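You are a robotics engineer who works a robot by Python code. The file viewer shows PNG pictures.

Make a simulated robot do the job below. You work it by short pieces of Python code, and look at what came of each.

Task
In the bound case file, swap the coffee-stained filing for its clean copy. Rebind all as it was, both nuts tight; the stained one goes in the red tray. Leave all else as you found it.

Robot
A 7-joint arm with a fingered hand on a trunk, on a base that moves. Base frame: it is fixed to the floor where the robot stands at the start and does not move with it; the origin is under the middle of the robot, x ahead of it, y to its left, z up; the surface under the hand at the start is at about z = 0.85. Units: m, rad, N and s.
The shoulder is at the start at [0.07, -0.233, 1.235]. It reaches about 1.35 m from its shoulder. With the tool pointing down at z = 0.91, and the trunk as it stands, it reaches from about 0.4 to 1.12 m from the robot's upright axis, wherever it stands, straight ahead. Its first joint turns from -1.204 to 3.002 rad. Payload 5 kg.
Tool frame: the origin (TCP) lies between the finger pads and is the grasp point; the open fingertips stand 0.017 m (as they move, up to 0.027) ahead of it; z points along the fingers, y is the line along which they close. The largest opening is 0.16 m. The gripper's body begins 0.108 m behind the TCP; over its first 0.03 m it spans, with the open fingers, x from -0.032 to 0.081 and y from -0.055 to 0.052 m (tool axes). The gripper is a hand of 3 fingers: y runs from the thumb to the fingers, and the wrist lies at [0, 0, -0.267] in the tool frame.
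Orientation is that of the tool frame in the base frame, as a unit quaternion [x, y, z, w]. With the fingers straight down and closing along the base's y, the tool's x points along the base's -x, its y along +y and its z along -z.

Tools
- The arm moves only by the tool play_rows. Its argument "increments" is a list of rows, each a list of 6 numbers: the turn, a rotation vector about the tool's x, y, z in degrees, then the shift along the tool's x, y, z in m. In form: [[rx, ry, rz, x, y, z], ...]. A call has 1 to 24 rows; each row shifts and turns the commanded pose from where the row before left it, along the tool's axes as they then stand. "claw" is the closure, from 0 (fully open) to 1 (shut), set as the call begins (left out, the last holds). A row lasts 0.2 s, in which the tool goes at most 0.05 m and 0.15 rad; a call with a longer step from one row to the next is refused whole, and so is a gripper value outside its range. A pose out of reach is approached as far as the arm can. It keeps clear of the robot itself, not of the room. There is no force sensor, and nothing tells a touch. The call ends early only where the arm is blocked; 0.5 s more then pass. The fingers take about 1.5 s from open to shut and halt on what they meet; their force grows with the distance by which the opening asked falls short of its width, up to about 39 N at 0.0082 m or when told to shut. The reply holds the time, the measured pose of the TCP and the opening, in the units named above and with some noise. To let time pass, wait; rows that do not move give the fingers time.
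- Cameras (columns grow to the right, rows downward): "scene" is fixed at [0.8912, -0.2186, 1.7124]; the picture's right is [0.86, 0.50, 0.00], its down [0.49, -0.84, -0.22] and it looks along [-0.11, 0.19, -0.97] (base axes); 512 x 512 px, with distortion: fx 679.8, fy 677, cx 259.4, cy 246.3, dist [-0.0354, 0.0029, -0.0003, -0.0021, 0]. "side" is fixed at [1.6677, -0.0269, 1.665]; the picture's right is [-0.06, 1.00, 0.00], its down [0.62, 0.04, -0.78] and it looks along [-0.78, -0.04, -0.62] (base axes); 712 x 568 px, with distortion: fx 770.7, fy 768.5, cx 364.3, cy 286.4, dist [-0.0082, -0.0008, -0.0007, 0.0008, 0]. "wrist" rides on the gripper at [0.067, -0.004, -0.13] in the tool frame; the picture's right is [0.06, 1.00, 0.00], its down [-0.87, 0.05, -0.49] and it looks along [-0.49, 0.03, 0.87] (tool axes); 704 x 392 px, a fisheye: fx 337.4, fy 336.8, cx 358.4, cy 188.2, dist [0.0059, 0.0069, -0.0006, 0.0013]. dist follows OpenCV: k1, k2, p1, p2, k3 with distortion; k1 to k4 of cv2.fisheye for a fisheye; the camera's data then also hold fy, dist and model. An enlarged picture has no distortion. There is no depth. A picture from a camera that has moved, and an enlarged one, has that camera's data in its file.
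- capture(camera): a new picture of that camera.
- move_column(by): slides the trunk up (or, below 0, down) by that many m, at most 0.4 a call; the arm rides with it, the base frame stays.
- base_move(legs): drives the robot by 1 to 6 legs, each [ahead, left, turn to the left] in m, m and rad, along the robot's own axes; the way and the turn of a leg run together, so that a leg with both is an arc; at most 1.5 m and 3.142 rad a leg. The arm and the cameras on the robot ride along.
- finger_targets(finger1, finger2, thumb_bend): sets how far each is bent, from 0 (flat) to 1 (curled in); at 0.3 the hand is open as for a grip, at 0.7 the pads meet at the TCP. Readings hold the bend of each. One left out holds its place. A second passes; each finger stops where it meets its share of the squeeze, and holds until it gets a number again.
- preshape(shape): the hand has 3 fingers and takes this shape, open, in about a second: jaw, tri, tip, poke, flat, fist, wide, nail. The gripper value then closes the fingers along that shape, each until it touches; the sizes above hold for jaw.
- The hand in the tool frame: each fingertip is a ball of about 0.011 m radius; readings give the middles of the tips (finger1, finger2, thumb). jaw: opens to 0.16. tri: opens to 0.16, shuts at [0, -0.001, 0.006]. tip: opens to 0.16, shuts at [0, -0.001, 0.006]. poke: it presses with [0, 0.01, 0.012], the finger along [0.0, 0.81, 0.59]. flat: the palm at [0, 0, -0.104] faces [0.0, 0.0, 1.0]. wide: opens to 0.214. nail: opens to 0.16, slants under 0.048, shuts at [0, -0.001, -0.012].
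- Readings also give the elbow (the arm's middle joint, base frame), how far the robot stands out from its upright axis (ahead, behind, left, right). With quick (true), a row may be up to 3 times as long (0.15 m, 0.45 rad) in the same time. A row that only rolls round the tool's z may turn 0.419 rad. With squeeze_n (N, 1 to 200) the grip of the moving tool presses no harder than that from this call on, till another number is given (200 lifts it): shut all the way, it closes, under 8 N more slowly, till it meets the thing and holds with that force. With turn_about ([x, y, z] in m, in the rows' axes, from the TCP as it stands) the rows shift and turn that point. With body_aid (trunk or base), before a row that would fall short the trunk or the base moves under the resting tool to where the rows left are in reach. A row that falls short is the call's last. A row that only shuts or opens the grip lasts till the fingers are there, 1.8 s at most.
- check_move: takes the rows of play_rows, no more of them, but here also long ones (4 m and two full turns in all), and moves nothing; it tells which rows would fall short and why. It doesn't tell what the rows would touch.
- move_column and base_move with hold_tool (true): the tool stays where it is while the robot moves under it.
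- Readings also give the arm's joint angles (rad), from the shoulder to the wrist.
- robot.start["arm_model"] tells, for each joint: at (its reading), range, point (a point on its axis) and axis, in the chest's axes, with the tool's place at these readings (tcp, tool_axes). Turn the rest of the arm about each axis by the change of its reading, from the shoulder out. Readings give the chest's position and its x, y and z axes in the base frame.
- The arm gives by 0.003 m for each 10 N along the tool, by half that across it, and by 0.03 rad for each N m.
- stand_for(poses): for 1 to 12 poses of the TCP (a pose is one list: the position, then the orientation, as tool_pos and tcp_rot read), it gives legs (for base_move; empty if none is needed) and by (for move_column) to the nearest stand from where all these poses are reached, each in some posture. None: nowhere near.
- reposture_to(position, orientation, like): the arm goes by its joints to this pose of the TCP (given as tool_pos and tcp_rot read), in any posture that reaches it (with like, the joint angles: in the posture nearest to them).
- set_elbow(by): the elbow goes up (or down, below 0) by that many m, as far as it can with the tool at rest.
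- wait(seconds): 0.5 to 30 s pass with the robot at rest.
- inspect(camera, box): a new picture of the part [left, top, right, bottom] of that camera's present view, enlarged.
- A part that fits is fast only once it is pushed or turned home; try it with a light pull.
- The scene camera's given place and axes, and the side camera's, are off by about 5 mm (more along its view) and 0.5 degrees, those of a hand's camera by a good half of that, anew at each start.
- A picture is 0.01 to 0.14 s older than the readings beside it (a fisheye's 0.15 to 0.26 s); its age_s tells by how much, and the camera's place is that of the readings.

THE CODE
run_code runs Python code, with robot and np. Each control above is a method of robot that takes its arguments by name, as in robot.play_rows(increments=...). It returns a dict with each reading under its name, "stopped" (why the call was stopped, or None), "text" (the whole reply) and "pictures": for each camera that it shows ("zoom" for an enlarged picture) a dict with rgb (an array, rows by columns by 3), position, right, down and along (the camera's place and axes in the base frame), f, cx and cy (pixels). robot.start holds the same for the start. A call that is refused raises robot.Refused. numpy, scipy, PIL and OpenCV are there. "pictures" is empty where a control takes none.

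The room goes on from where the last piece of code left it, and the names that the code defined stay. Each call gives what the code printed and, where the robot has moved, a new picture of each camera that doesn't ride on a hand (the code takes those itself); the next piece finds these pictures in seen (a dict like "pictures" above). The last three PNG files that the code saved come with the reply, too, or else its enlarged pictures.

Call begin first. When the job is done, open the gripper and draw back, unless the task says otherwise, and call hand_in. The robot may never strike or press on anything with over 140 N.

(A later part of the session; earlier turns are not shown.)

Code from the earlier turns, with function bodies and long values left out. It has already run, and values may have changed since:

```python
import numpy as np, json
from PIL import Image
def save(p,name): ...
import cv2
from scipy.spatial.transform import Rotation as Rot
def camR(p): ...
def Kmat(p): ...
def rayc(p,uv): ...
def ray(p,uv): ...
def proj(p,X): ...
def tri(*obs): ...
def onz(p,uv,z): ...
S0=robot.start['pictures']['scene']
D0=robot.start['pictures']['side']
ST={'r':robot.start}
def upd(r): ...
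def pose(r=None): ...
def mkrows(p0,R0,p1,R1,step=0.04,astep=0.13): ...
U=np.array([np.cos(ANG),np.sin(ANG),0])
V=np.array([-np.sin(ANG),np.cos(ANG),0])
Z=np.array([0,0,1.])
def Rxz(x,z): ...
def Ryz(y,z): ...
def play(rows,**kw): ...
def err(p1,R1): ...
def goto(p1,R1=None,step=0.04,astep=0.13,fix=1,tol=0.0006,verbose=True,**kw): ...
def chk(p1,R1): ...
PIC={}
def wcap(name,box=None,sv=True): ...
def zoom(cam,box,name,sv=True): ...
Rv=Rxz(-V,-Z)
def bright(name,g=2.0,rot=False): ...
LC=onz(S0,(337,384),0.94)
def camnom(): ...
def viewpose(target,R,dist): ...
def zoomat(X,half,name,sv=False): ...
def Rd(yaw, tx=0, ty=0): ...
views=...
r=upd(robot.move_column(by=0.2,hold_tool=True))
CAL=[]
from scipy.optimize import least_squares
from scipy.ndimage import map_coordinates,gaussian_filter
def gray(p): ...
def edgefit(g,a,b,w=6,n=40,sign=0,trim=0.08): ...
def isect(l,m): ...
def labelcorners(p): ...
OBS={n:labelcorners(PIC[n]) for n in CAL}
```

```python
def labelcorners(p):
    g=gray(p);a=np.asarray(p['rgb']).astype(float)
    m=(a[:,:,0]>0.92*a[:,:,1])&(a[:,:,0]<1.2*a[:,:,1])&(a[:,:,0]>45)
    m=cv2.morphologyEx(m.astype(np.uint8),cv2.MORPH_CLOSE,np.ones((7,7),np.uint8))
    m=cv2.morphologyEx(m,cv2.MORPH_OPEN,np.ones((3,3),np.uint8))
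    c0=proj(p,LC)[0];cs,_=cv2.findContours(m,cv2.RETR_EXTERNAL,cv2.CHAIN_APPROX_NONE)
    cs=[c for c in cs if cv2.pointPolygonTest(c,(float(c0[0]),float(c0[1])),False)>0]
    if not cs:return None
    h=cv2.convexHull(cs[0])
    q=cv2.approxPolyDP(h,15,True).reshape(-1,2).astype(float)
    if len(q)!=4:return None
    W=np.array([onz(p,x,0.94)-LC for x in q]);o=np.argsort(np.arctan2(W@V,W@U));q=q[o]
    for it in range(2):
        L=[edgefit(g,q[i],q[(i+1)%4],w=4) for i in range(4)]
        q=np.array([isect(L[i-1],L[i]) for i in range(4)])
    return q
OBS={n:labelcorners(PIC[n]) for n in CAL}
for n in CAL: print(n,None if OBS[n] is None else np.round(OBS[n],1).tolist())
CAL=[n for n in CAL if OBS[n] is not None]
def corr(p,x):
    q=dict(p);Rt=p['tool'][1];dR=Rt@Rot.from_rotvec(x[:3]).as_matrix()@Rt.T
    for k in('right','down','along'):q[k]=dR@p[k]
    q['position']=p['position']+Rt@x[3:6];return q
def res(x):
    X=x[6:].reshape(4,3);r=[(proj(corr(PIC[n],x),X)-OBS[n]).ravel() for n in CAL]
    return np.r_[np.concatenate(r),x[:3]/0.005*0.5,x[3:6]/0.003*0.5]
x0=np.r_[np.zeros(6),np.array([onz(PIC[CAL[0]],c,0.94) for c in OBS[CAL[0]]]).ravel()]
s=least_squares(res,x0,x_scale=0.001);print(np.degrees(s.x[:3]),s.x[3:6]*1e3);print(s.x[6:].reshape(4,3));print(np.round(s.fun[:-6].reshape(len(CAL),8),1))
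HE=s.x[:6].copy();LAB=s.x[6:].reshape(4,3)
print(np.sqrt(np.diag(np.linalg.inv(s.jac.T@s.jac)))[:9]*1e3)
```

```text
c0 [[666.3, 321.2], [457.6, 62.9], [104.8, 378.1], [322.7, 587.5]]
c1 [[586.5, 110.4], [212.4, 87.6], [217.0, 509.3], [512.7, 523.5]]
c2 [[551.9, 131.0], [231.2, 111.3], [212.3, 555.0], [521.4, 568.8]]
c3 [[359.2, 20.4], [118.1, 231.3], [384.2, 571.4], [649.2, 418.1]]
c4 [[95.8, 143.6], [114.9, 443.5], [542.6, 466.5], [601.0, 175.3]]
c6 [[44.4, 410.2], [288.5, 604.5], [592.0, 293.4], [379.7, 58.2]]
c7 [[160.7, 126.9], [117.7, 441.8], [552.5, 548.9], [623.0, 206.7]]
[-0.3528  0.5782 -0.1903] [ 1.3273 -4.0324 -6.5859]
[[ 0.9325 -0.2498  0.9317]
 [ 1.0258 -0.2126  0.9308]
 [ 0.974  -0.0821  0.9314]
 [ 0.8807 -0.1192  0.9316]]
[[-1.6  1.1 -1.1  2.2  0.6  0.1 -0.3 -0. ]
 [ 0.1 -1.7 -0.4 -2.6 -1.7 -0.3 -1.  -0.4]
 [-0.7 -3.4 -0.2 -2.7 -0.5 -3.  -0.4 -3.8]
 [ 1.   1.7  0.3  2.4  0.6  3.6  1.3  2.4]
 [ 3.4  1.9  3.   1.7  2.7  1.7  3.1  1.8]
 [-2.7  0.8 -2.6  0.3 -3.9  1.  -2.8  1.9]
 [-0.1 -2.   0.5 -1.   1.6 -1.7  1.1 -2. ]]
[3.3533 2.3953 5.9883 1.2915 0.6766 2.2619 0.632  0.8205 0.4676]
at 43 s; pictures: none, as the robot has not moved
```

```python
Rs=Rxz([1,0,0],-Z)
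goto([0.92,-0.15,1.14],Rd(180))
goto([0.92,-0.15,1.14],Rxz([-1,0,0],-Z))
ims=[]
def handshot():
    p,R=pose();c=proj(D0,p+R@[0,0,-0.05])[0]
    z=zoom('side',[c[0]-150,c[1]-100,c[0]+150,c[1]+100],'tmp',False);return cv2.resize(np.asarray(z['rgb']),(534,428))
for sh in ['wide','flat','nail','tip']:
    r=upd(robot.preshape(shape=sh));print(sh,r['finger_gap'],r['bend'],r['fingertips']);ims.append(handshot())
Image.fromarray(np.vstack([np.hstack(ims[:2]),np.hstack(ims[2:])])).save('h1.png')
ims=[]
r=upd(robot.preshape(shape='jaw'))
for b in [0.2,0.1,0.0,0.5]:
    r=upd(robot.finger_targets(finger1=b,finger2=b,thumb_bend=b));print(b,r['finger_gap'],r['bend'],r['fingertips']);ims.append(handshot())
Image.fromarray(np.vstack([np.hstack(ims[:2]),np.hstack(ims[2:])])).save('h2.png')
```

```text
t 44.8 err mm [-0.3 -0.5  0.5] deg [ 0.02 -0.11  0.2 ] q [1.983, 0.332, -2.227, 1.367, -1.143, 0.48, 0.634] gap 0.1601
t 46.2 err mm [ 1.3  0.1 -0.9] deg [ 0.11 -0.11  0.23] q [1.948, 0.354, -2.15, 1.36, -1.213, 0.429, 0.981] gap 0.1601
wide 0.2129 [0.08, 0.08, 0.0] [[0.015, 0.1175, -0.0111], [-0.015, 0.1184, -0.0107], [-0.0007, -0.1188, -0.0152]]
flat 0.0 [0.56, 0.55, 0.2] [[0.0149, 0.0298, 0.0199], [-0.0143, 0.0298, 0.02], [-0.0001, 0.0237, 0.0026]]
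nail 0.1597 [0.32, 0.31, 0.31] [[0.0156, 0.087, 0.008], [-0.0155, 0.0881, 0.0066], [0.0004, -0.086, 0.0081]]
tip 0.1597 [0.3, 0.3, 0.3] [[0.0146, 0.0903, 0.0063], [-0.0153, 0.0901, 0.0064], [0.0008, -0.0918, 0.0051]]
0.2 0.1927 [0.2, 0.2, 0.17] [[0.015, 0.1034, -0.0007], [-0.0144, 0.1038, -0.0002], [0.0002, -0.1039, -0.0018]]
0.1 0.21 [0.11, 0.1, 0.09] [[0.0146, 0.1146, -0.0074], [-0.0155, 0.1148, -0.0065], [-0.0002, -0.1097, -0.0066]]
0.0 0.2264 [0.0, 0.0, 0.0] [[0.0152, 0.1268, -0.0168], [-0.0149, 0.1259, -0.0166], [-0.0004, -0.1141, -0.0096]]
0.5 0.1521 [0.36, 0.41, 0.32] [[0.0146, 0.078, 0.0091], [-0.0147, 0.0664, 0.0101], [-0.0005, -0.0883, 0.0062]]
at 55 s; pictures: scene, side, h1.png, h2.png
```

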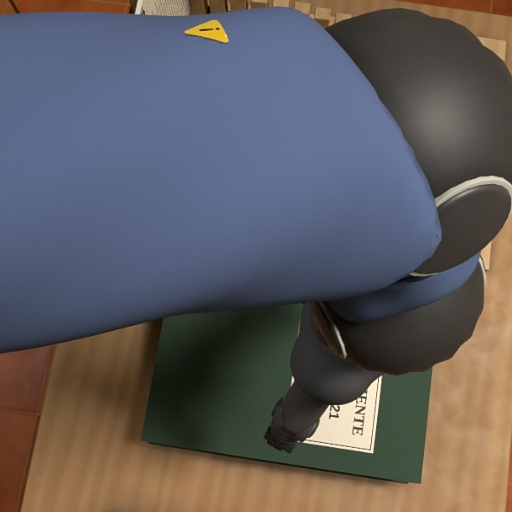

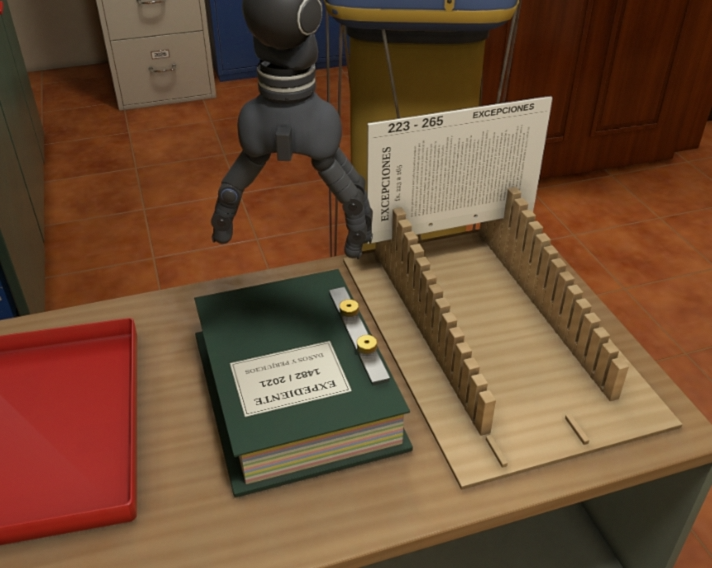

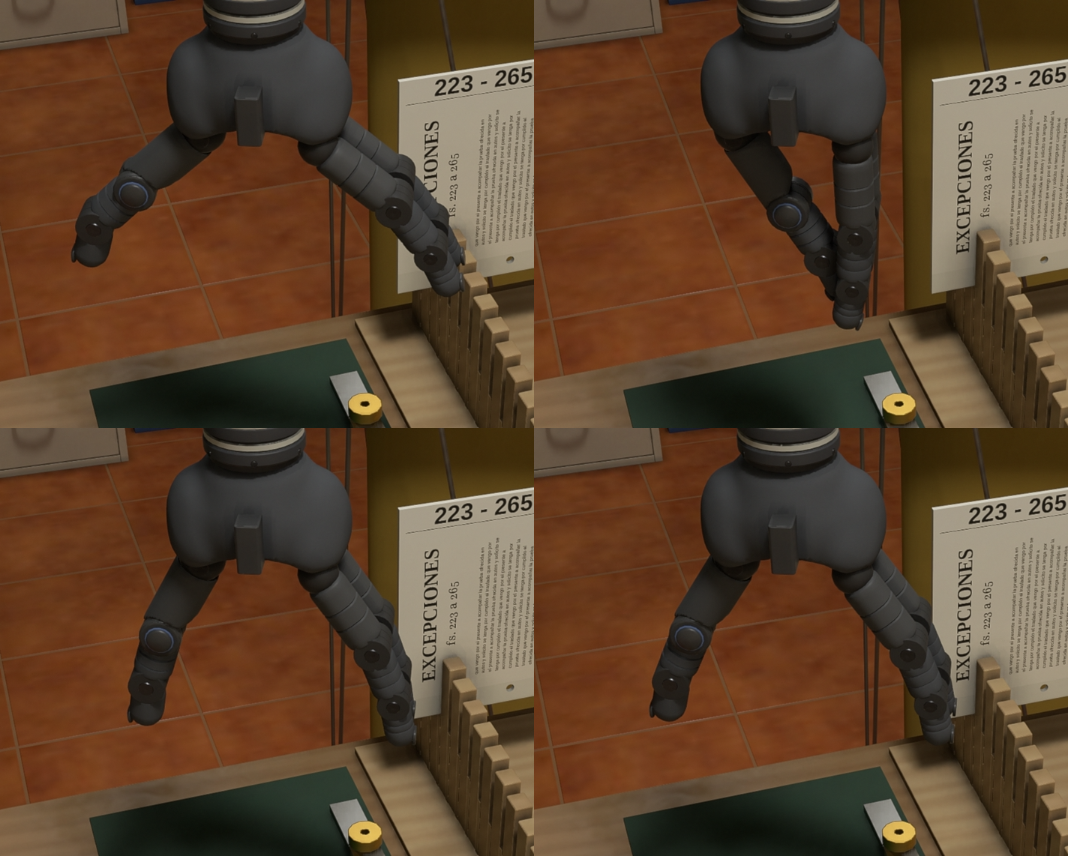

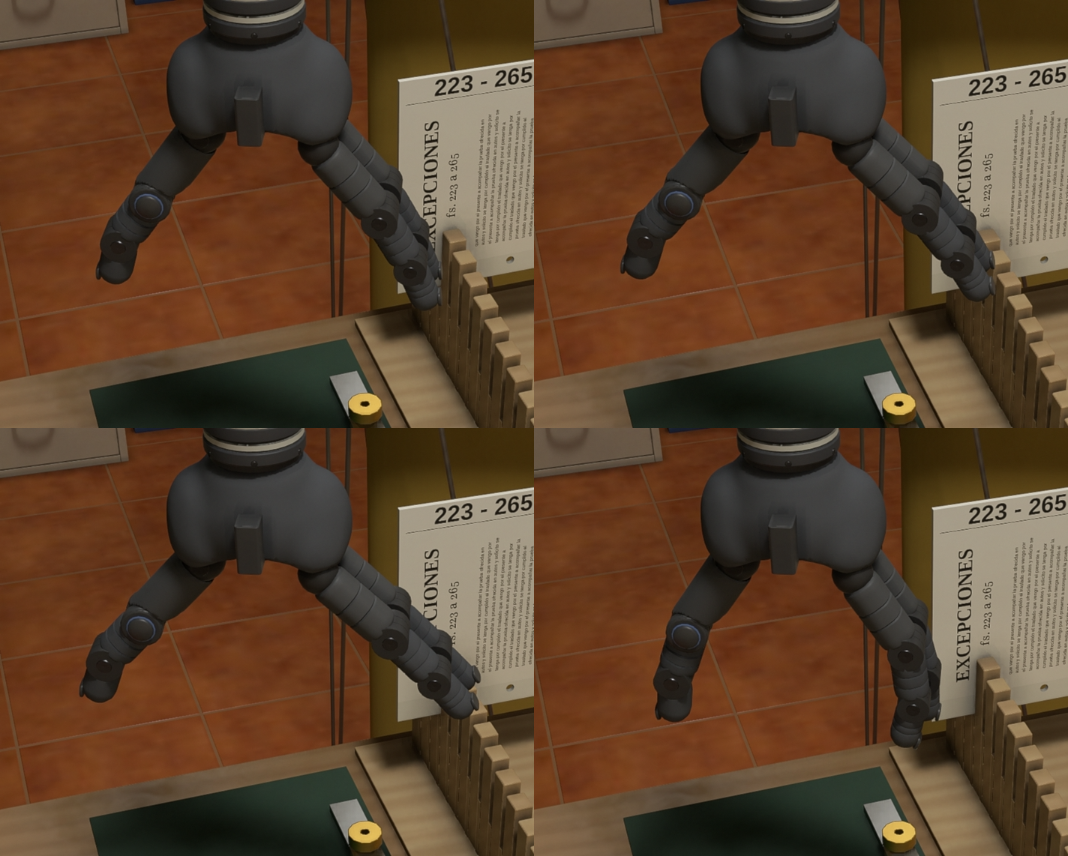

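```python
r=upd(robot.wait(seconds=1));print(r['bend'],r['fingertips'])
r=upd(robot.preshape(shape='wide'))
ANG=np.radians(21.69)
U=np.array([np.cos(ANG),np.sin(ANG),0]);V=np.array([-np.sin(ANG),np.cos(ANG),0])
B=np.array([U,V,Z]).T
def W(u,v,z): return B@np.array([u,v,z],float)
def F(X): return np.array(X)@B
def C(n):
    p=PIC[n] if isinstance(n,str) else n
    cam=p.get('cam','wrist')
    return corr(p,HE) if cam=='wrist' else fixc(p,cam)
def fixc(p,cam): return p
def ortho(n,u0,u1,v0,v1,z,res=0.0004,grid=0.01,g=1.0,name=None):
    p=C(n);us=np.arange(u0,u1,res);vs=np.arange(v1,v0,-res);uu,vv=np.meshgrid(us,vs)
    X=np.stack([uu,vv,np.full_like(uu,z)],-1).reshape(-1,3)@B.T
    Xc=(X-p['position'])@camR(p)
    if 'dist' not in p: uv=np.c_[p['f']*Xc[:,0]/Xc[:,2]+p['cx'],p['f']*Xc[:,1]/Xc[:,2]+p['cy']]
    else: uv=proj(p,X)
    uv=uv.reshape(len(vs),len(us),2).astype(np.float32)
    im=cv2.remap(np.asarray(p['rgb']),uv[...,0],uv[...,1],cv2.INTER_CUBIC)
    im=((im/255.)**(1/g)*255).astype(np.uint8)
    if grid:
        for u in np.arange(np.ceil(u0/grid),u1/grid)*grid:
            x=int(round((u-u0)/res));cv2.line(im,(x,0),(x,8),(0,255,255),1)
            if round(u/grid)%2==0:cv2.putText(im,'%d'%round(u*1e3),(x-12,20),0,0.35,(0,255,255),1)
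        for v in np.arange(np.ceil(v0/grid),v1/grid)*grid:
            y=int(round((v1-v)/res));cv2.line(im,(0,y),(8,y),(0,255,255),1)
            if round(v/grid)%2==0:cv2.putText(im,'%d'%round(v*1e3),(10,y+4),0,0.35,(0,255,255),1)
    if name:Image.fromarray(im).save(name+'.png')
    return im
print(F(LAB))
for n in ['c1f','c4f']: ortho(n,0.58,1.0,-0.64,-0.3,0.9315,res=0.0005,name='o'+n,g=1.4)
```

```text
[0.49, 0.5, 0.45] [[0.0152, 0.053, 0.0069], [-0.0148, 0.0504, 0.0055], [-0.0003, -0.0562, 0.0057]]
[[ 0.7741 -0.5767  0.9317]
 [ 0.8746 -0.5767  0.9308]
 [ 0.8747 -0.4362  0.9314]
 [ 0.7743 -0.4363  0.9316]]
at 57 s; pictures: scene, side, oc1f.png, oc4f.png
```

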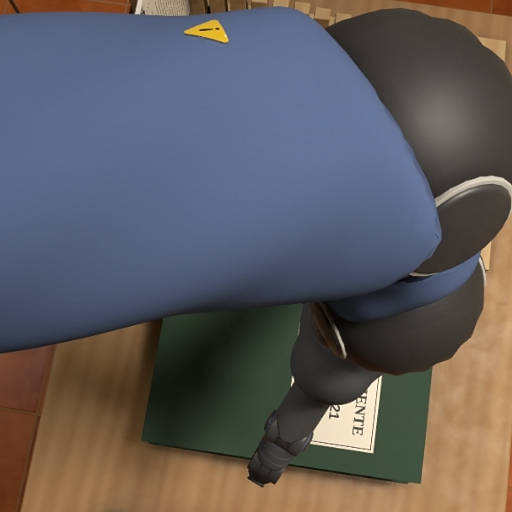

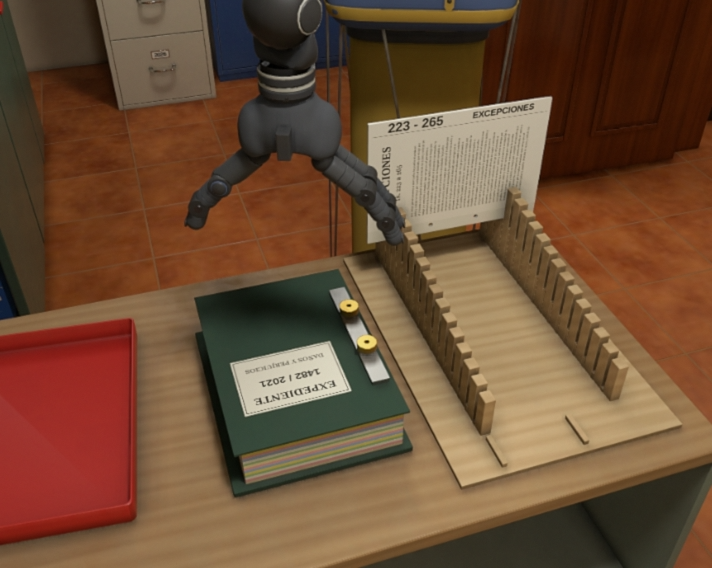

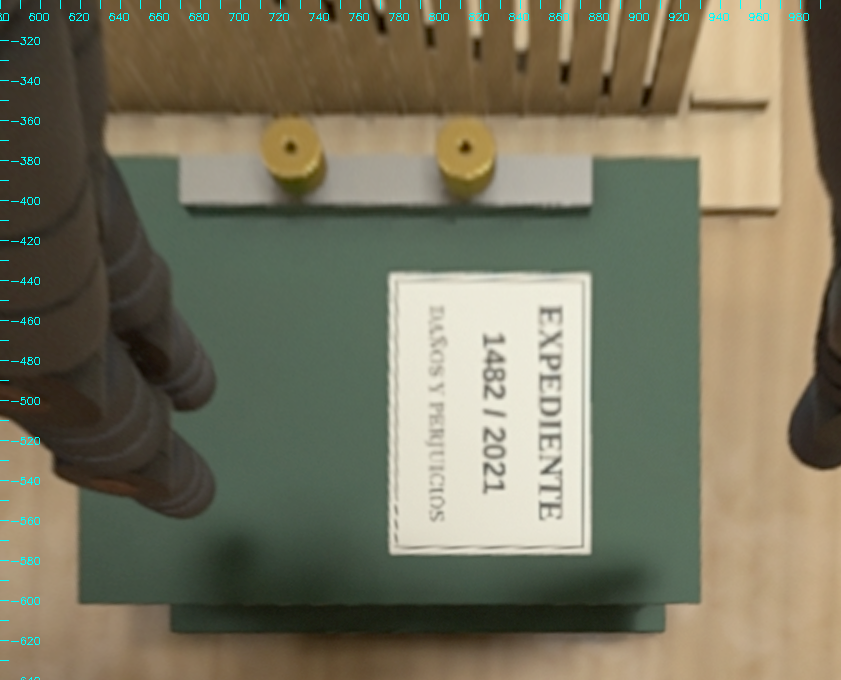

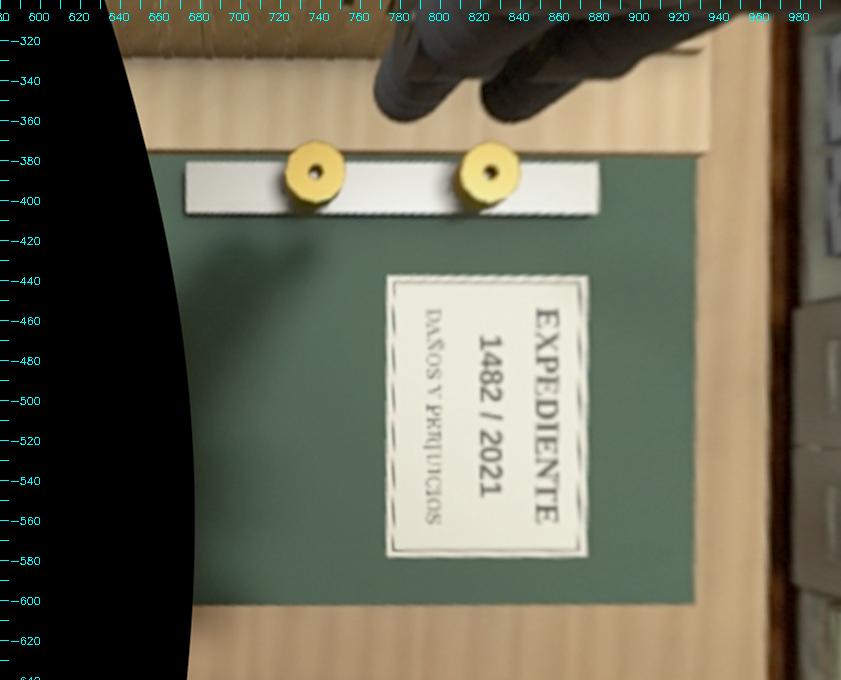

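```python
upd(robot.preshape(shape='jaw'))
R=Rd(270);tgt=viewpose(W(0.7745,-0.396,0.945),R,0.2);print(F(tgt))
p0,R0=pose()
play(mkrows(p0,R0,tgt+[0,0,0.04],R));print(err(tgt+[0,0,0.04],R))
for i in range(2):upd(robot.wait(seconds=0.5));print('w',err(tgt+[0,0,0.04],R))
for i in range(3):
    play([[0,0,0,0,0,0]]);print('z',err(tgt+[0,0,0.04],R))
for i in range(5):
    p0,R0=pose();r=play(mkrows(p0,R0,tgt+[0,0,0.04],R));print('fix',err(tgt+[0,0,0.04],R),r['chest position'])
    upd(robot.wait(seconds=0.5));print('  w',err(tgt+[0,0,0.04],R))
```

```text
[ 0.7765 -0.4271  0.9892]
(array([-0.0025,  0.0005,  0.002 ]), array([-0.005 , -0.0038, -0.0085]))
w (array([-0.0008, -0.0008,  0.0011]), array([-0.0028, -0.0005, -0.0057]))
w (array([-0.0008, -0.0007,  0.0012]), array([-0.0056, -0.0011, -0.0057]))
z (array([-0.0008, -0.0007,  0.0012]), array([-0.0056, -0.0011, -0.0057]))
z (array([-0.0008, -0.0006,  0.0012]), array([-0.0056, -0.0011, -0.0057]))
z (array([-0.0008, -0.0007,  0.0012]), array([-0.0056, -0.0011, -0.0057]))
fix (array([-0.0015,  0.0005, -0.0005]), array([ 0.0039,  0.0022, -0.004 ])) [0.0078, -0.0048, 1.4415]
  w (array([-0.0011,  0.0004, -0.    ]), array([ 0.0039,  0.0022, -0.004 ]))
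fix (array([ 0.001 , -0.0004, -0.0003]), array([0.0011, 0.0017, 0.006 ])) [0.0079, -0.0049, 1.4415]
  w (array([ 0.0009, -0.0005, -0.0004]), array([ 0.0017, -0.0011,  0.0043]))
fix (array([-0.0004,  0.0019,  0.001 ]), array([-0.0055,  0.0061, -0.0057])) [0.008, -0.005, 1.4415]
  w (array([-0.0003,  0.0021,  0.0007]), array([-0.0022,  0.0039, -0.0013]))
fix (array([-0.    , -0.0015, -0.0006]), array([-0.0022,  0.0039, -0.0013])) [0.008, -0.0048, 1.4415]
  w (array([-0.    , -0.0014, -0.0006]), array([-0.0022,  0.0039, -0.0013]))
fix (array([0.0006, 0.0005, 0.001 ]), array([ 0.0027, -0.0067, -0.0001])) [0.008, -0.0048, 1.4415]
  w (array([0.0006, 0.0005, 0.0011]), array([ 0.0005, -0.0028, -0.0001]))
at 68 s; pictures: scene, side
```

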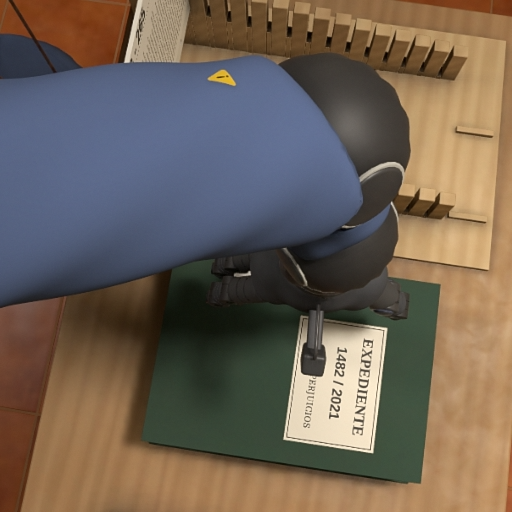

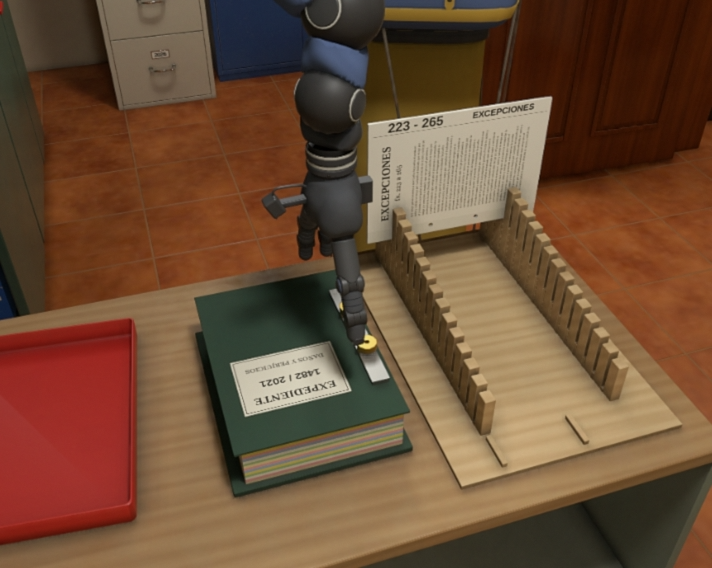

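```python
RCs=[PIC[n]['tool'][1].T@camR(PIC[n]) for n in PIC if n.endswith('f') or n in('a1','a2')]
RCT=Rot.from_matrix(np.array(RCs)).mean().as_matrix();print(RCT)
def ppose():
    w=robot.capture(camera='wrist')['pictures']['wrist'];R=camR(w)@RCT.T
    return pose()[0],R
def settle(): return upd(robot.wait(seconds=0.5))
def fine(p1,R1=None,tol=0.0004,n=6,atol=0.008,verbose=True,mask=None):
    p1=np.array(p1,float);settle()
    for i in range(n):
        p,R=ppose();e=p1-p
        if mask is not None:e=sum((e@m)*m for m in mask)
        a=np.zeros(3) if R1 is None else Rot.from_matrix(R.T@R1).as_rotvec()
        if np.linalg.norm(a)<atol or i>2:a=np.zeros(3)
        if np.linalg.norm(e)<tol and not a.any():break
        if np.linalg.norm(e)>0.012 or np.linalg.norm(a)>0.06:print('fine: far off',e,a);break
        g=1.0 if np.linalg.norm(e)>0.002 else 0.7
        r=play([[float(x) for x in list(np.degrees(a*0.7))+list(R.T@e*g)]]);settle()
        if r.get('stopped'):break
    p,R=ppose()
    if verbose:print('t',ST['r']['t'],'at',F(p),'err',np.round(F(p1-p)*1e3,1),'deg',None if R1 is None else np.round(np.degrees(F(Rot.from_matrix(R1@R.T).as_rotvec())),2),'n',i,'q',ST['r']['joint angles'],'gap',ST['r']['finger_gap'])
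def go(p1,R1=None,step=0.04,astep=0.13,f=False,verbose=True,**kw):
    p,R=ppose();p1=np.array(p1,float)
    if R1 is None:R1=R
    r=play(mkrows(p,R,p1,R1,step,astep),**kw)
    if f:fine(p1,R1,verbose=verbose)
    else:
        settle();e,a=err(p1,R1)
        if verbose or np.linalg.norm(e)>0.005:print('t',ST['r']['t'],'at',F(pose()[0]),'err',np.round(F(e)*1e3,1),'deg',np.round(np.degrees(F(a)),2),'q',r['joint angles'],'gap',ST['r']['finger_gap'])
    return r
N1=W(0.7345,-0.396,0.945);N2=W(0.8145,-0.396,0.945);NM=(N1+N2)/2
R=Rd(270,0,25);go(viewpose(NM,R,0.19),R,f=True)
zoomat(N1,40,'n1a');zoomat(N2,40,'n2a');zoomat(NM,150,'nma',True)
R=Rd(270,0,-25);go(viewpose(NM,R,0.21),R,f=True)
zoomat(N1,40,'n1b');zoomat(N2,40,'n2b');zoomat(NM,150,'nmb',True)
Image.fromarray(np.vstack([np.hstack([PIC[n]['rgb'] for n in a]) for a in [('n1a','n2a'),('n1b','n2b')]])).save('nn.png')
```

```text
[[ 0.0618 -0.8692 -0.4906]
 [ 0.9981  0.0539  0.0303]
 [ 0.0001 -0.4916  0.8708]]
t 76.6 at [ 0.7759 -0.4042  0.9871] err [ 0.3 -0.6  1.1] deg [-0.02 -0.01  0.11] n 5 q [1.827, 0.07, -2.307, 1.445, -1.251, 0.086, -0.627] gap 0.1599
t 85.2 at [ 0.7759 -0.4513  0.9775] err [0.9 0.3 0.2] deg [-0.07  0.04  0.13] n 5 q [1.67, 0.504, -2.046, 1.304, -0.958, 0.578, -1.045] gap 0.1599
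at 85 s; pictures: scene, side, nma.png, nmb.png, nn.png
```

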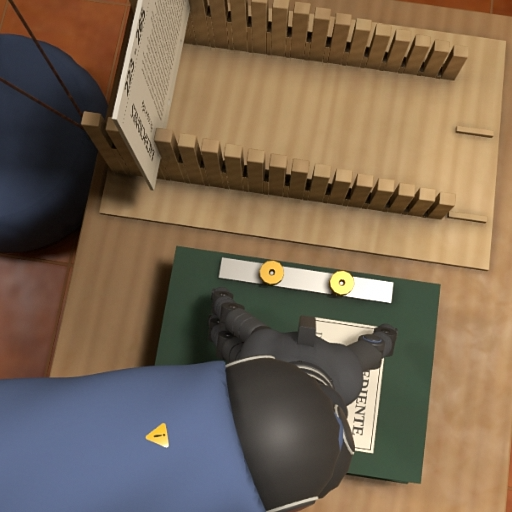

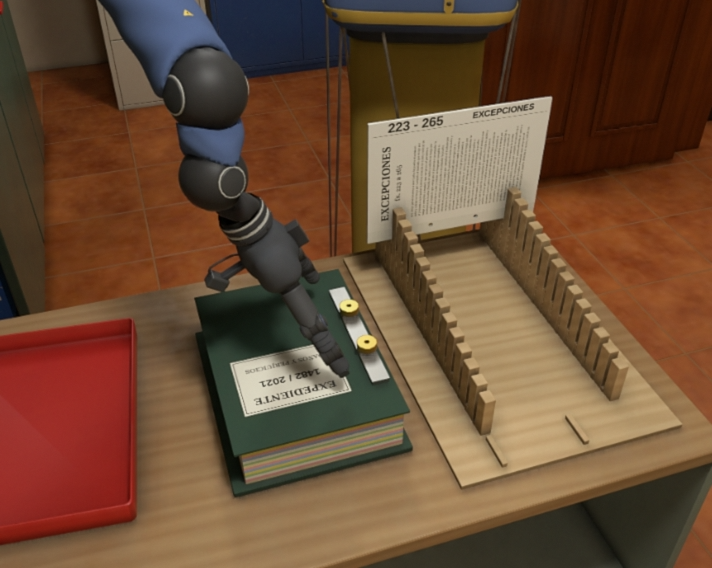

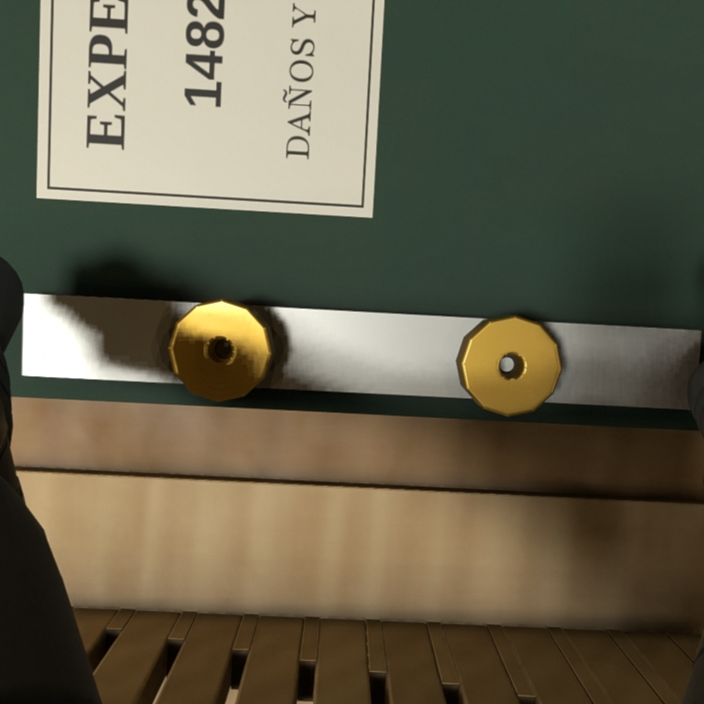

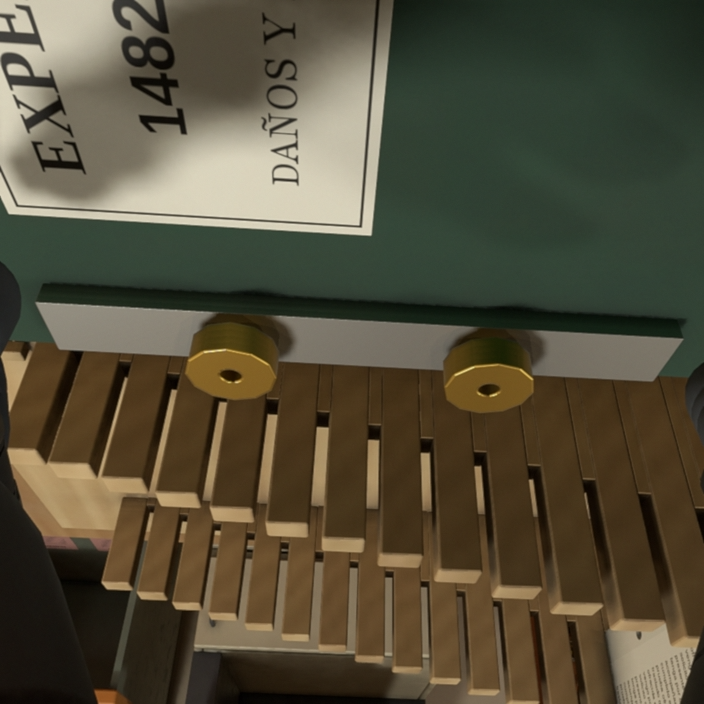

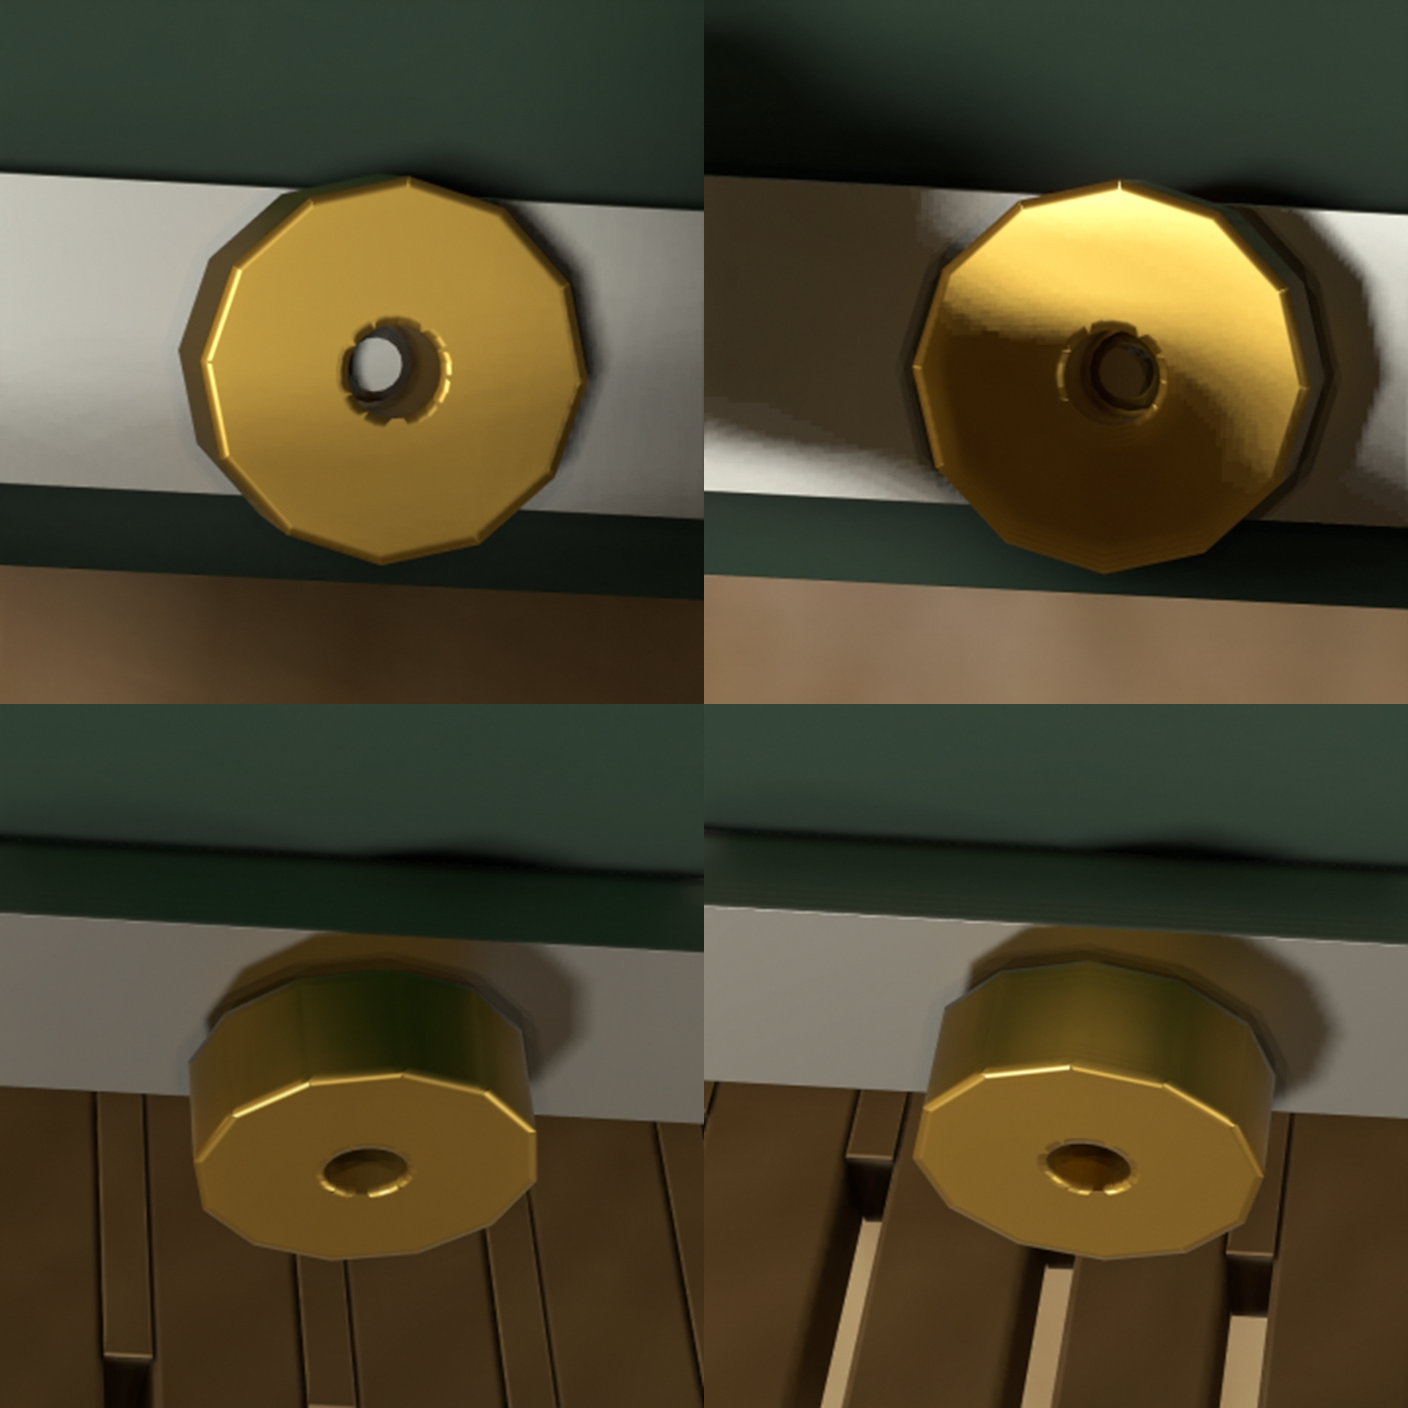

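```python
def T(*obs):
    X,e=tri(*[(C(n),uv) for n,uv in obs]);return F(X),np.round(np.array(e)*1e3,2)
def OZ(n,uv,z): return F(onz(C(n),uv,z))
def onplane(n,uv,axis,val):
    o,d=ray(C(n),uv);o=F(o);d=F(d);return o+d*(val-o[axis])/d[axis]
print('nut1',T(('n1a',(396,371)),('n1b',(366,467))))
print('nut2',T(('n2a',(408,376)),('n2b',(384,462))))
print('bar',T(('nma',(23,293)),('nmb',(36,301))),T(('nma',(22,376)),('nmb',(60,349))))
print('label',T(('nma',(373,218)),('nmb',(371,236))),T(('nma',(37,198)),('nmb',(9,214))))
zt=0.9385
for uv in [(36,301),(684,338),(655,381),(60,349)]:print(OZ('nmb',uv,zt))
for uv in [(43,284),(680,320)]:print(OZ('nmb',uv,0.9315))
for uv in [(203,362),(588,381),(410,177),(381,565),(340,368),(452,373)]:print(OZ('n1a',uv,0.951))
for z in [0.940,0.945,0.95]:print(z,OZ('n1a',(378,365),z),OZ('n1a',(351,365),z),OZ('n2a',(421,370),z))
# stack at far corner from a2z
for uv in [(600,272),(535,414),(579,464),(571,481),(626,264),(626,272),(222,291),(222,302)]:print(uv,onplane('a2z',uv,1,-0.5945))
```

```text
nut1 (array([ 0.7346, -0.3955,  0.9554]), array([0.3, 0.3]))
nut2 (array([ 0.8144, -0.3957,  0.9551]), array([0.62, 0.62]))
bar (array([ 0.8738, -0.4082,  0.94  ]), array([0.61, 0.61])) (array([ 0.8735, -0.3843,  0.9403]), array([0.65, 0.65]))
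label (array([ 0.7743, -0.4362,  0.933 ]), array([0.67, 0.67])) (array([ 0.8739, -0.4364,  0.9328]), array([0.91, 0.91]))
[ 0.8755 -0.4061  0.9385]
[ 0.6731 -0.4054  0.9385]
[ 0.6724 -0.3811  0.9385]
[ 0.8755 -0.3815  0.9385]
[ 0.8755 -0.4061  0.9315]
[ 0.6728 -0.4059  0.9315]
[ 0.7473 -0.3951  0.951 ]
[ 0.719  -0.3952  0.951 ]
[ 0.7331 -0.4093  0.951 ]
[ 0.7333 -0.3809  0.951 ]
[ 0.7373 -0.3952  0.951 ]
[ 0.729  -0.3952  0.951 ]
0.94 [ 0.7317 -0.3948  0.94  ] [ 0.7338 -0.3947  0.94  ] [ 0.8154 -0.3951  0.94  ]
0.945 [ 0.733  -0.3951  0.945 ] [ 0.735 -0.395  0.945] [ 0.8146 -0.3954  0.945 ]
0.95 [ 0.7342 -0.3955  0.95  ] [ 0.7362 -0.3954  0.95  ] [ 0.8137 -0.3958  0.95  ]
(600, 272) [ 0.7942 -0.5945  0.8445]
(535, 414) [ 0.8097 -0.5945  0.9069]
(579, 464) [ 0.7967 -0.5945  0.924 ]
(571, 481) [ 0.7985 -0.5945  0.93  ]
(626, 264) [ 0.7861 -0.5945  0.8397]
(626, 272) [ 0.786  -0.5945  0.8437]
(222, 291) [ 0.9065 -0.5945  0.8641]
(222, 302) [ 0.9052 -0.5945  0.8689]
at 85 s; pictures: none, as the robot has not moved
```

```python
for uv in [(600,272),(535,414),(579,464),(571,481),(626,264),(626,272),(222,291),(222,302)]:
    q=(703-uv[0],703-uv[1]);print(uv,onplane('a2z',q,1,-0.5945),onplane('a2z',q,1,-0.601),onplane('a2z',q,1,-0.6045))
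R=Rd(270,0,-10);go(W(0.80,-0.40,1.15),R)
R=Rd(180,0,0);go(W(0.80,-0.25,1.12),R);wcap('r1')
R=Rd(270,0,-25);go(W(0.78,-0.36,1.10),R);wcap('r2')
```

```text
(600, 272) [ 0.9217 -0.5945  0.9217] [ 0.9178 -0.601   0.9273] [ 0.9157 -0.6045  0.9303]
(535, 414) [ 0.9223 -0.5945  0.8646] [ 0.9184 -0.601   0.8719] [ 0.9163 -0.6045  0.8759]
(579, 464) [ 0.9424 -0.5945  0.8427] [ 0.9379 -0.601   0.8506] [ 0.9355 -0.6045  0.8549]
(571, 481) [ 0.9428 -0.5945  0.8341] [ 0.9383 -0.601   0.8423] [ 0.9359 -0.6045  0.8467]
(626, 264) [ 0.9272 -0.5945  0.9249] [ 0.9232 -0.601   0.9304] [ 0.921  -0.6045  0.9333]
(626, 272) [ 0.9282 -0.5945  0.9222] [ 0.9241 -0.601   0.9277] [ 0.922  -0.6045  0.9307]
(222, 291) [ 0.8245 -0.5945  0.9073] [ 0.8236 -0.601   0.9133] [ 0.8231 -0.6045  0.9165]
(222, 302) [ 0.825  -0.5945  0.9032] [ 0.824  -0.601   0.9093] [ 0.8235 -0.6045  0.9126]
t 87.2 at [ 0.8009 -0.3994  1.1496] err [-0.9 -0.6  0.4] deg [ 0.07 -0.08 -0.01] q [1.916, 0.368, -2.042, 1.386, -1.176, 0.511, -0.906] gap 0.1599
t 90.7 at [ 0.799  -0.2487  1.1201] err [ 1.  -1.3 -0.1] deg [-0.13 -0.09 -0.1 ] q [1.89, 0.159, -1.988, 1.456, -1.244, 0.354, 0.915] gap 0.1599
t 94.3 at [ 0.7798 -0.3608  1.1008] err [ 0.2  0.8 -0.8] deg [-0.09 -0.29  0.08] q [1.923, 0.421, -2.211, 1.485, -0.766, 0.677, -0.733] gap 0.1599
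at 94 s; pictures: scene, side, r1.png, r2.png
```

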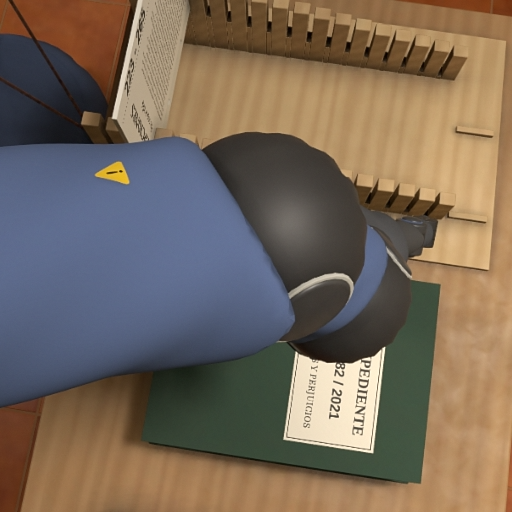

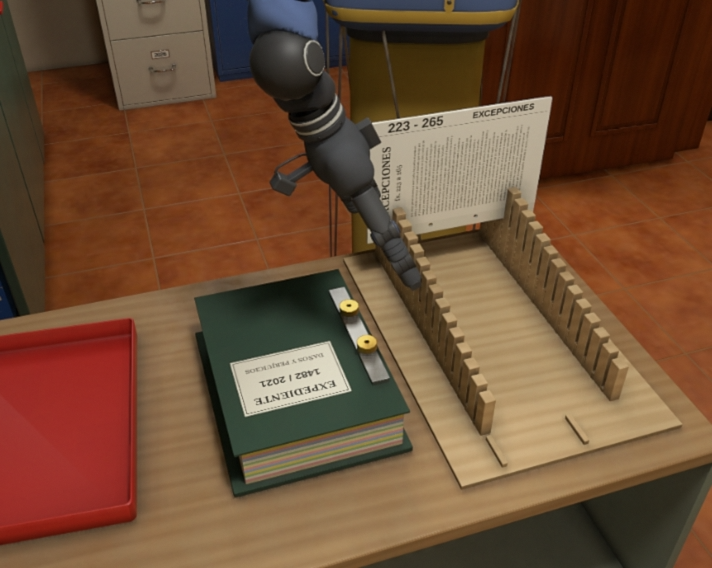

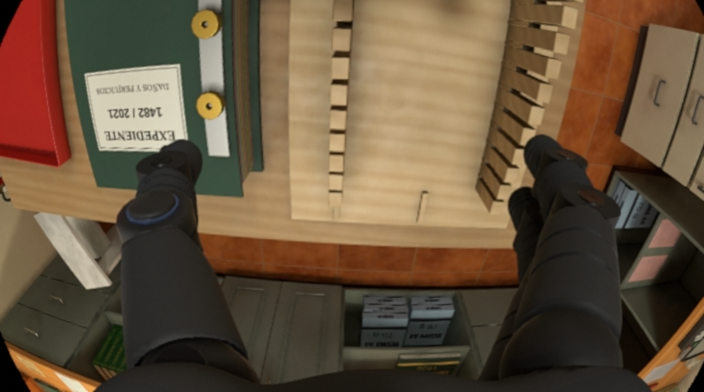

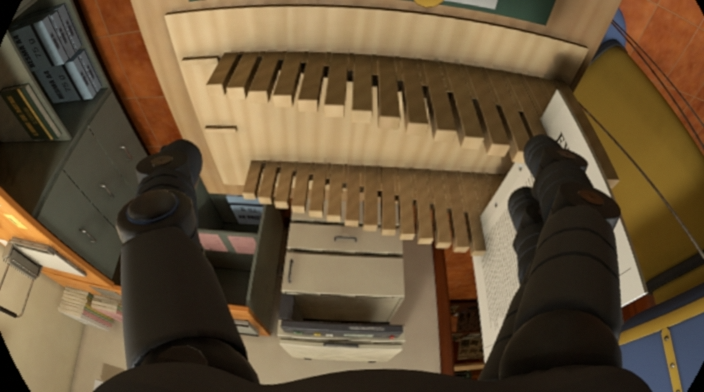

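```python
go(W(0.78,-0.60,1.2),Rd(270,0,0))
R=Rd(180,0,20);p=W(0.76,-0.85,1.18);print(chk(p,R))
go(p,R);wcap('t1')
R=Rd(270,0,25);p=W(0.78,-0.90,1.15);print(chk(p,R))
go(p,R);wcap('t2')
```

```text
t 97.1 at [ 0.782  -0.6004  1.2025] err [-2.   0.4 -2.5] deg [-0.26  0.38  0.25] q [2.061, 0.422, -2.29, 1.279, -1.204, 0.56, -1.143] gap 0.1599
would fall short: row 1 (row 1: joint 3, 5 at its end (1 is at the shoulder); short by 0.106 m and 0.663 rad; another posture of the arm reaches the last pose; with body_aid the robot looks for a place from which the rows are in reach)
fingertips at the last pose, as now bent (base frame): [[0.97, -0.431, 1.178], [0.996, -0.421, 1.168], [1.051, -0.595, 1.175]]
t 100.2 at [ 0.7681 -0.7419  1.1879] err [  -8.1 -108.1   -7.9] deg [ -6.2    6.77 -37.85] q [1.927, 0.255, -2.534, 0.766, -1.457, 0.771, -0.742] gap 0.1599
every row is in reach
fingertips at the last pose, as now bent (base frame): [[0.978, -0.599, 1.151], [0.969, -0.573, 1.138], [1.143, -0.518, 1.146]]
t 103.4 at [ 0.7768 -0.9018  1.1488] err [3.2 1.8 1.2] deg [-0.34  0.27  0.02] q [1.906, 0.429, -2.435, 0.888, -1.203, 0.244, -1.496] gap 0.1599
at 103 s; pictures: scene, side, t1.png, t2.png
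```

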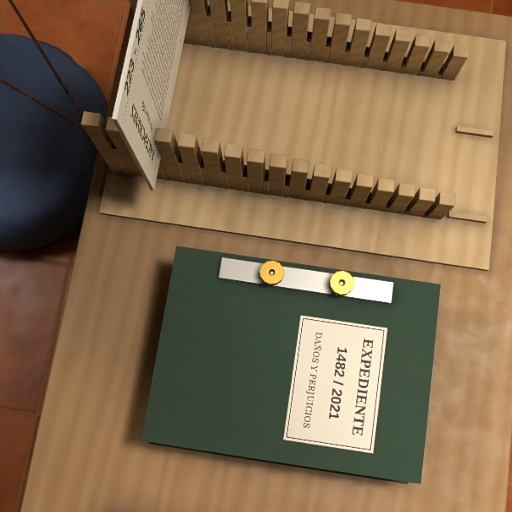

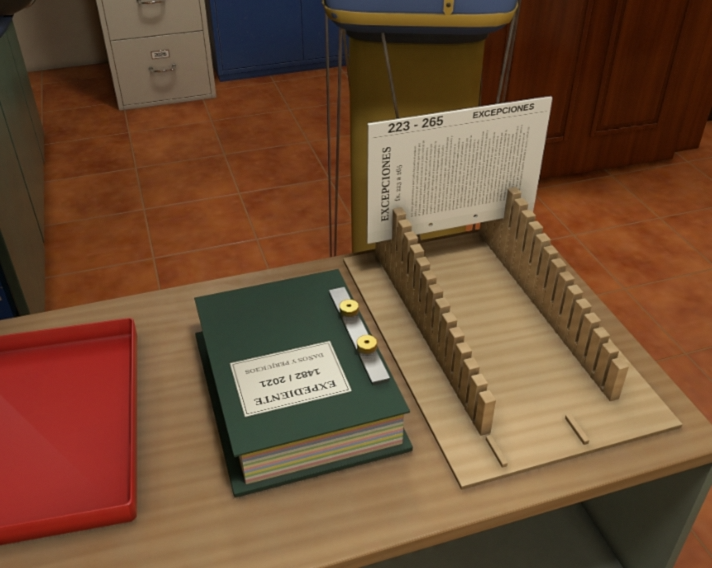

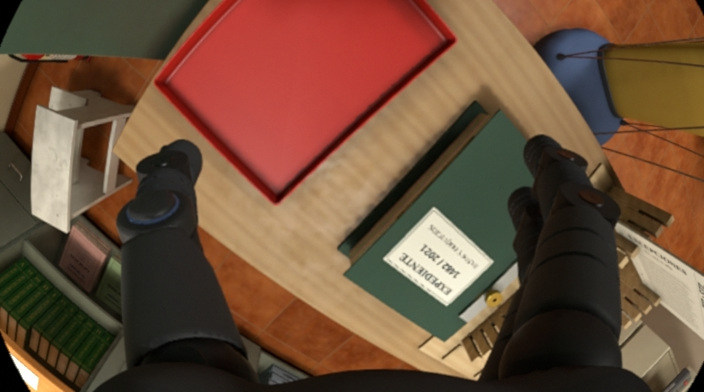

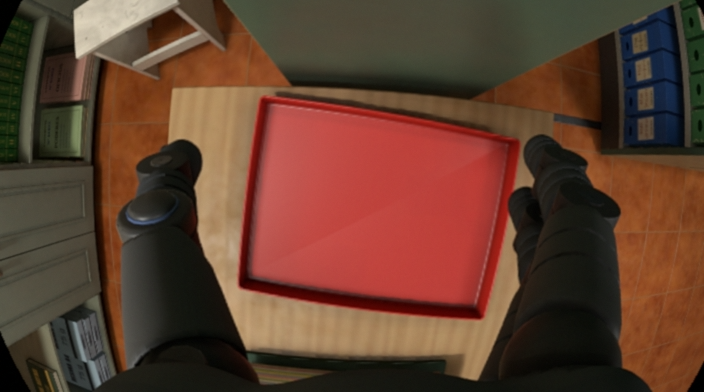

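```python
_go=go
def go(p1,R1=None,force=False,**kw):
    if R1 is None:R1=ppose()[1]
    if not force:
        t=chk(p1,R1)
        if not t.startswith('every'):raise RuntimeError('not in reach: '+t)
    return _go(p1,R1,**kw)
go(W(0.78,-0.62,1.15),Rd(270,0,0))
print('tray',T(('t1',(154,82)),('t2',(260,96))),T(('t1',(275,203)),('t2',(238,287))),T(('t1',(456,40)),('t2',(485,319))))
for uv in [(260,96),(238,287),(485,319),(520,139)]:print(OZ('t2',uv,0.882))
print('desk',T(('t1',(113,150)),('t2',(172,88))))
for uv in [(172,88),(553,114),(175,330),(487,365)]:print(OZ('t2',uv,0.852))
print('cab floor',OZ('t2',(290,84),0),OZ('t2',(474,97),0))
for uv in [(290,84),(226,0),(474,97),(665,8),(560,62)]:
    o,d=ray(C('t2'),uv);print(uv,F(o),F(d))
for uv in [(0,54),(170,58),(205,0),(183,30)]:
    o,d=ray(C('t1'),uv);print(uv,F(o),F(d))
print('side cab',F(onz(D0,(45,300),0)),F(onz(D0,(45,150),0)))
```

```text
t 106.6 at [ 0.7832 -0.6214  1.1495] err [-3.2  1.4  0.5] deg [0.44 0.16 0.34] q [1.92, 0.471, -2.122, 1.216, -1.312, 0.407, -1.229] gap 0.1599
tray (array([ 0.9016, -0.9867,  0.8774]), array([2.93, 2.93])) (array([ 0.9211, -0.7341,  0.8888]), array([3.03, 3.03])) (array([ 0.5813, -0.6993,  0.8905]), array([0.07, 0.07]))
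[ 0.9033 -0.9855  0.882 ]
[ 0.9266 -0.7304  0.882 ]
[ 0.5772 -0.695   0.882 ]
[ 0.5547 -0.9539  0.882 ]
desk (array([ 1.0556, -1.0072,  0.8407]), array([3.42, 3.42]))
[ 1.0528 -1.0048  0.852 ]
[ 0.4792 -1.0025  0.852 ]
[ 1.0531 -0.6252  0.852 ]
[ 0.5408 -0.5911  0.852 ]
cab floor [ 1.035  -1.2048  0.    ] [ 0.2928 -1.2085  0.    ]
(290, 84) [ 0.7843 -0.9055  1.3015] [ 0.1845 -0.2203 -0.9578]
(226, 0) [ 0.7843 -0.9055  1.3015] [ 0.3643 -0.4338 -0.8241]
(474, 97) [ 0.7843 -0.9055  1.3015] [-0.3452 -0.2128 -0.9141]
(665, 8) [ 0.7843 -0.9055  1.3015] [-0.7329 -0.4406 -0.5183]
(560, 62) [ 0.7843 -0.9055  1.3015] [-0.5514 -0.3167 -0.7718]
(0, 54) [ 0.7455 -0.7803  1.3355] [ 0.404  -0.7043 -0.5837]
(170, 58) [ 0.7455 -0.7803  1.3355] [ 0.2151 -0.4016 -0.8902]
(205, 0) [ 0.7455 -0.7803  1.3355] [ 0.0327 -0.4289 -0.9028]
(183, 30) [ 0.7455 -0.7803  1.3355] [ 0.1335 -0.4227 -0.8964]
side cab [-0.71   -1.0331  0.    ] [-1.8158 -1.024   0.    ]
at 107 s; pictures: scene, side
```

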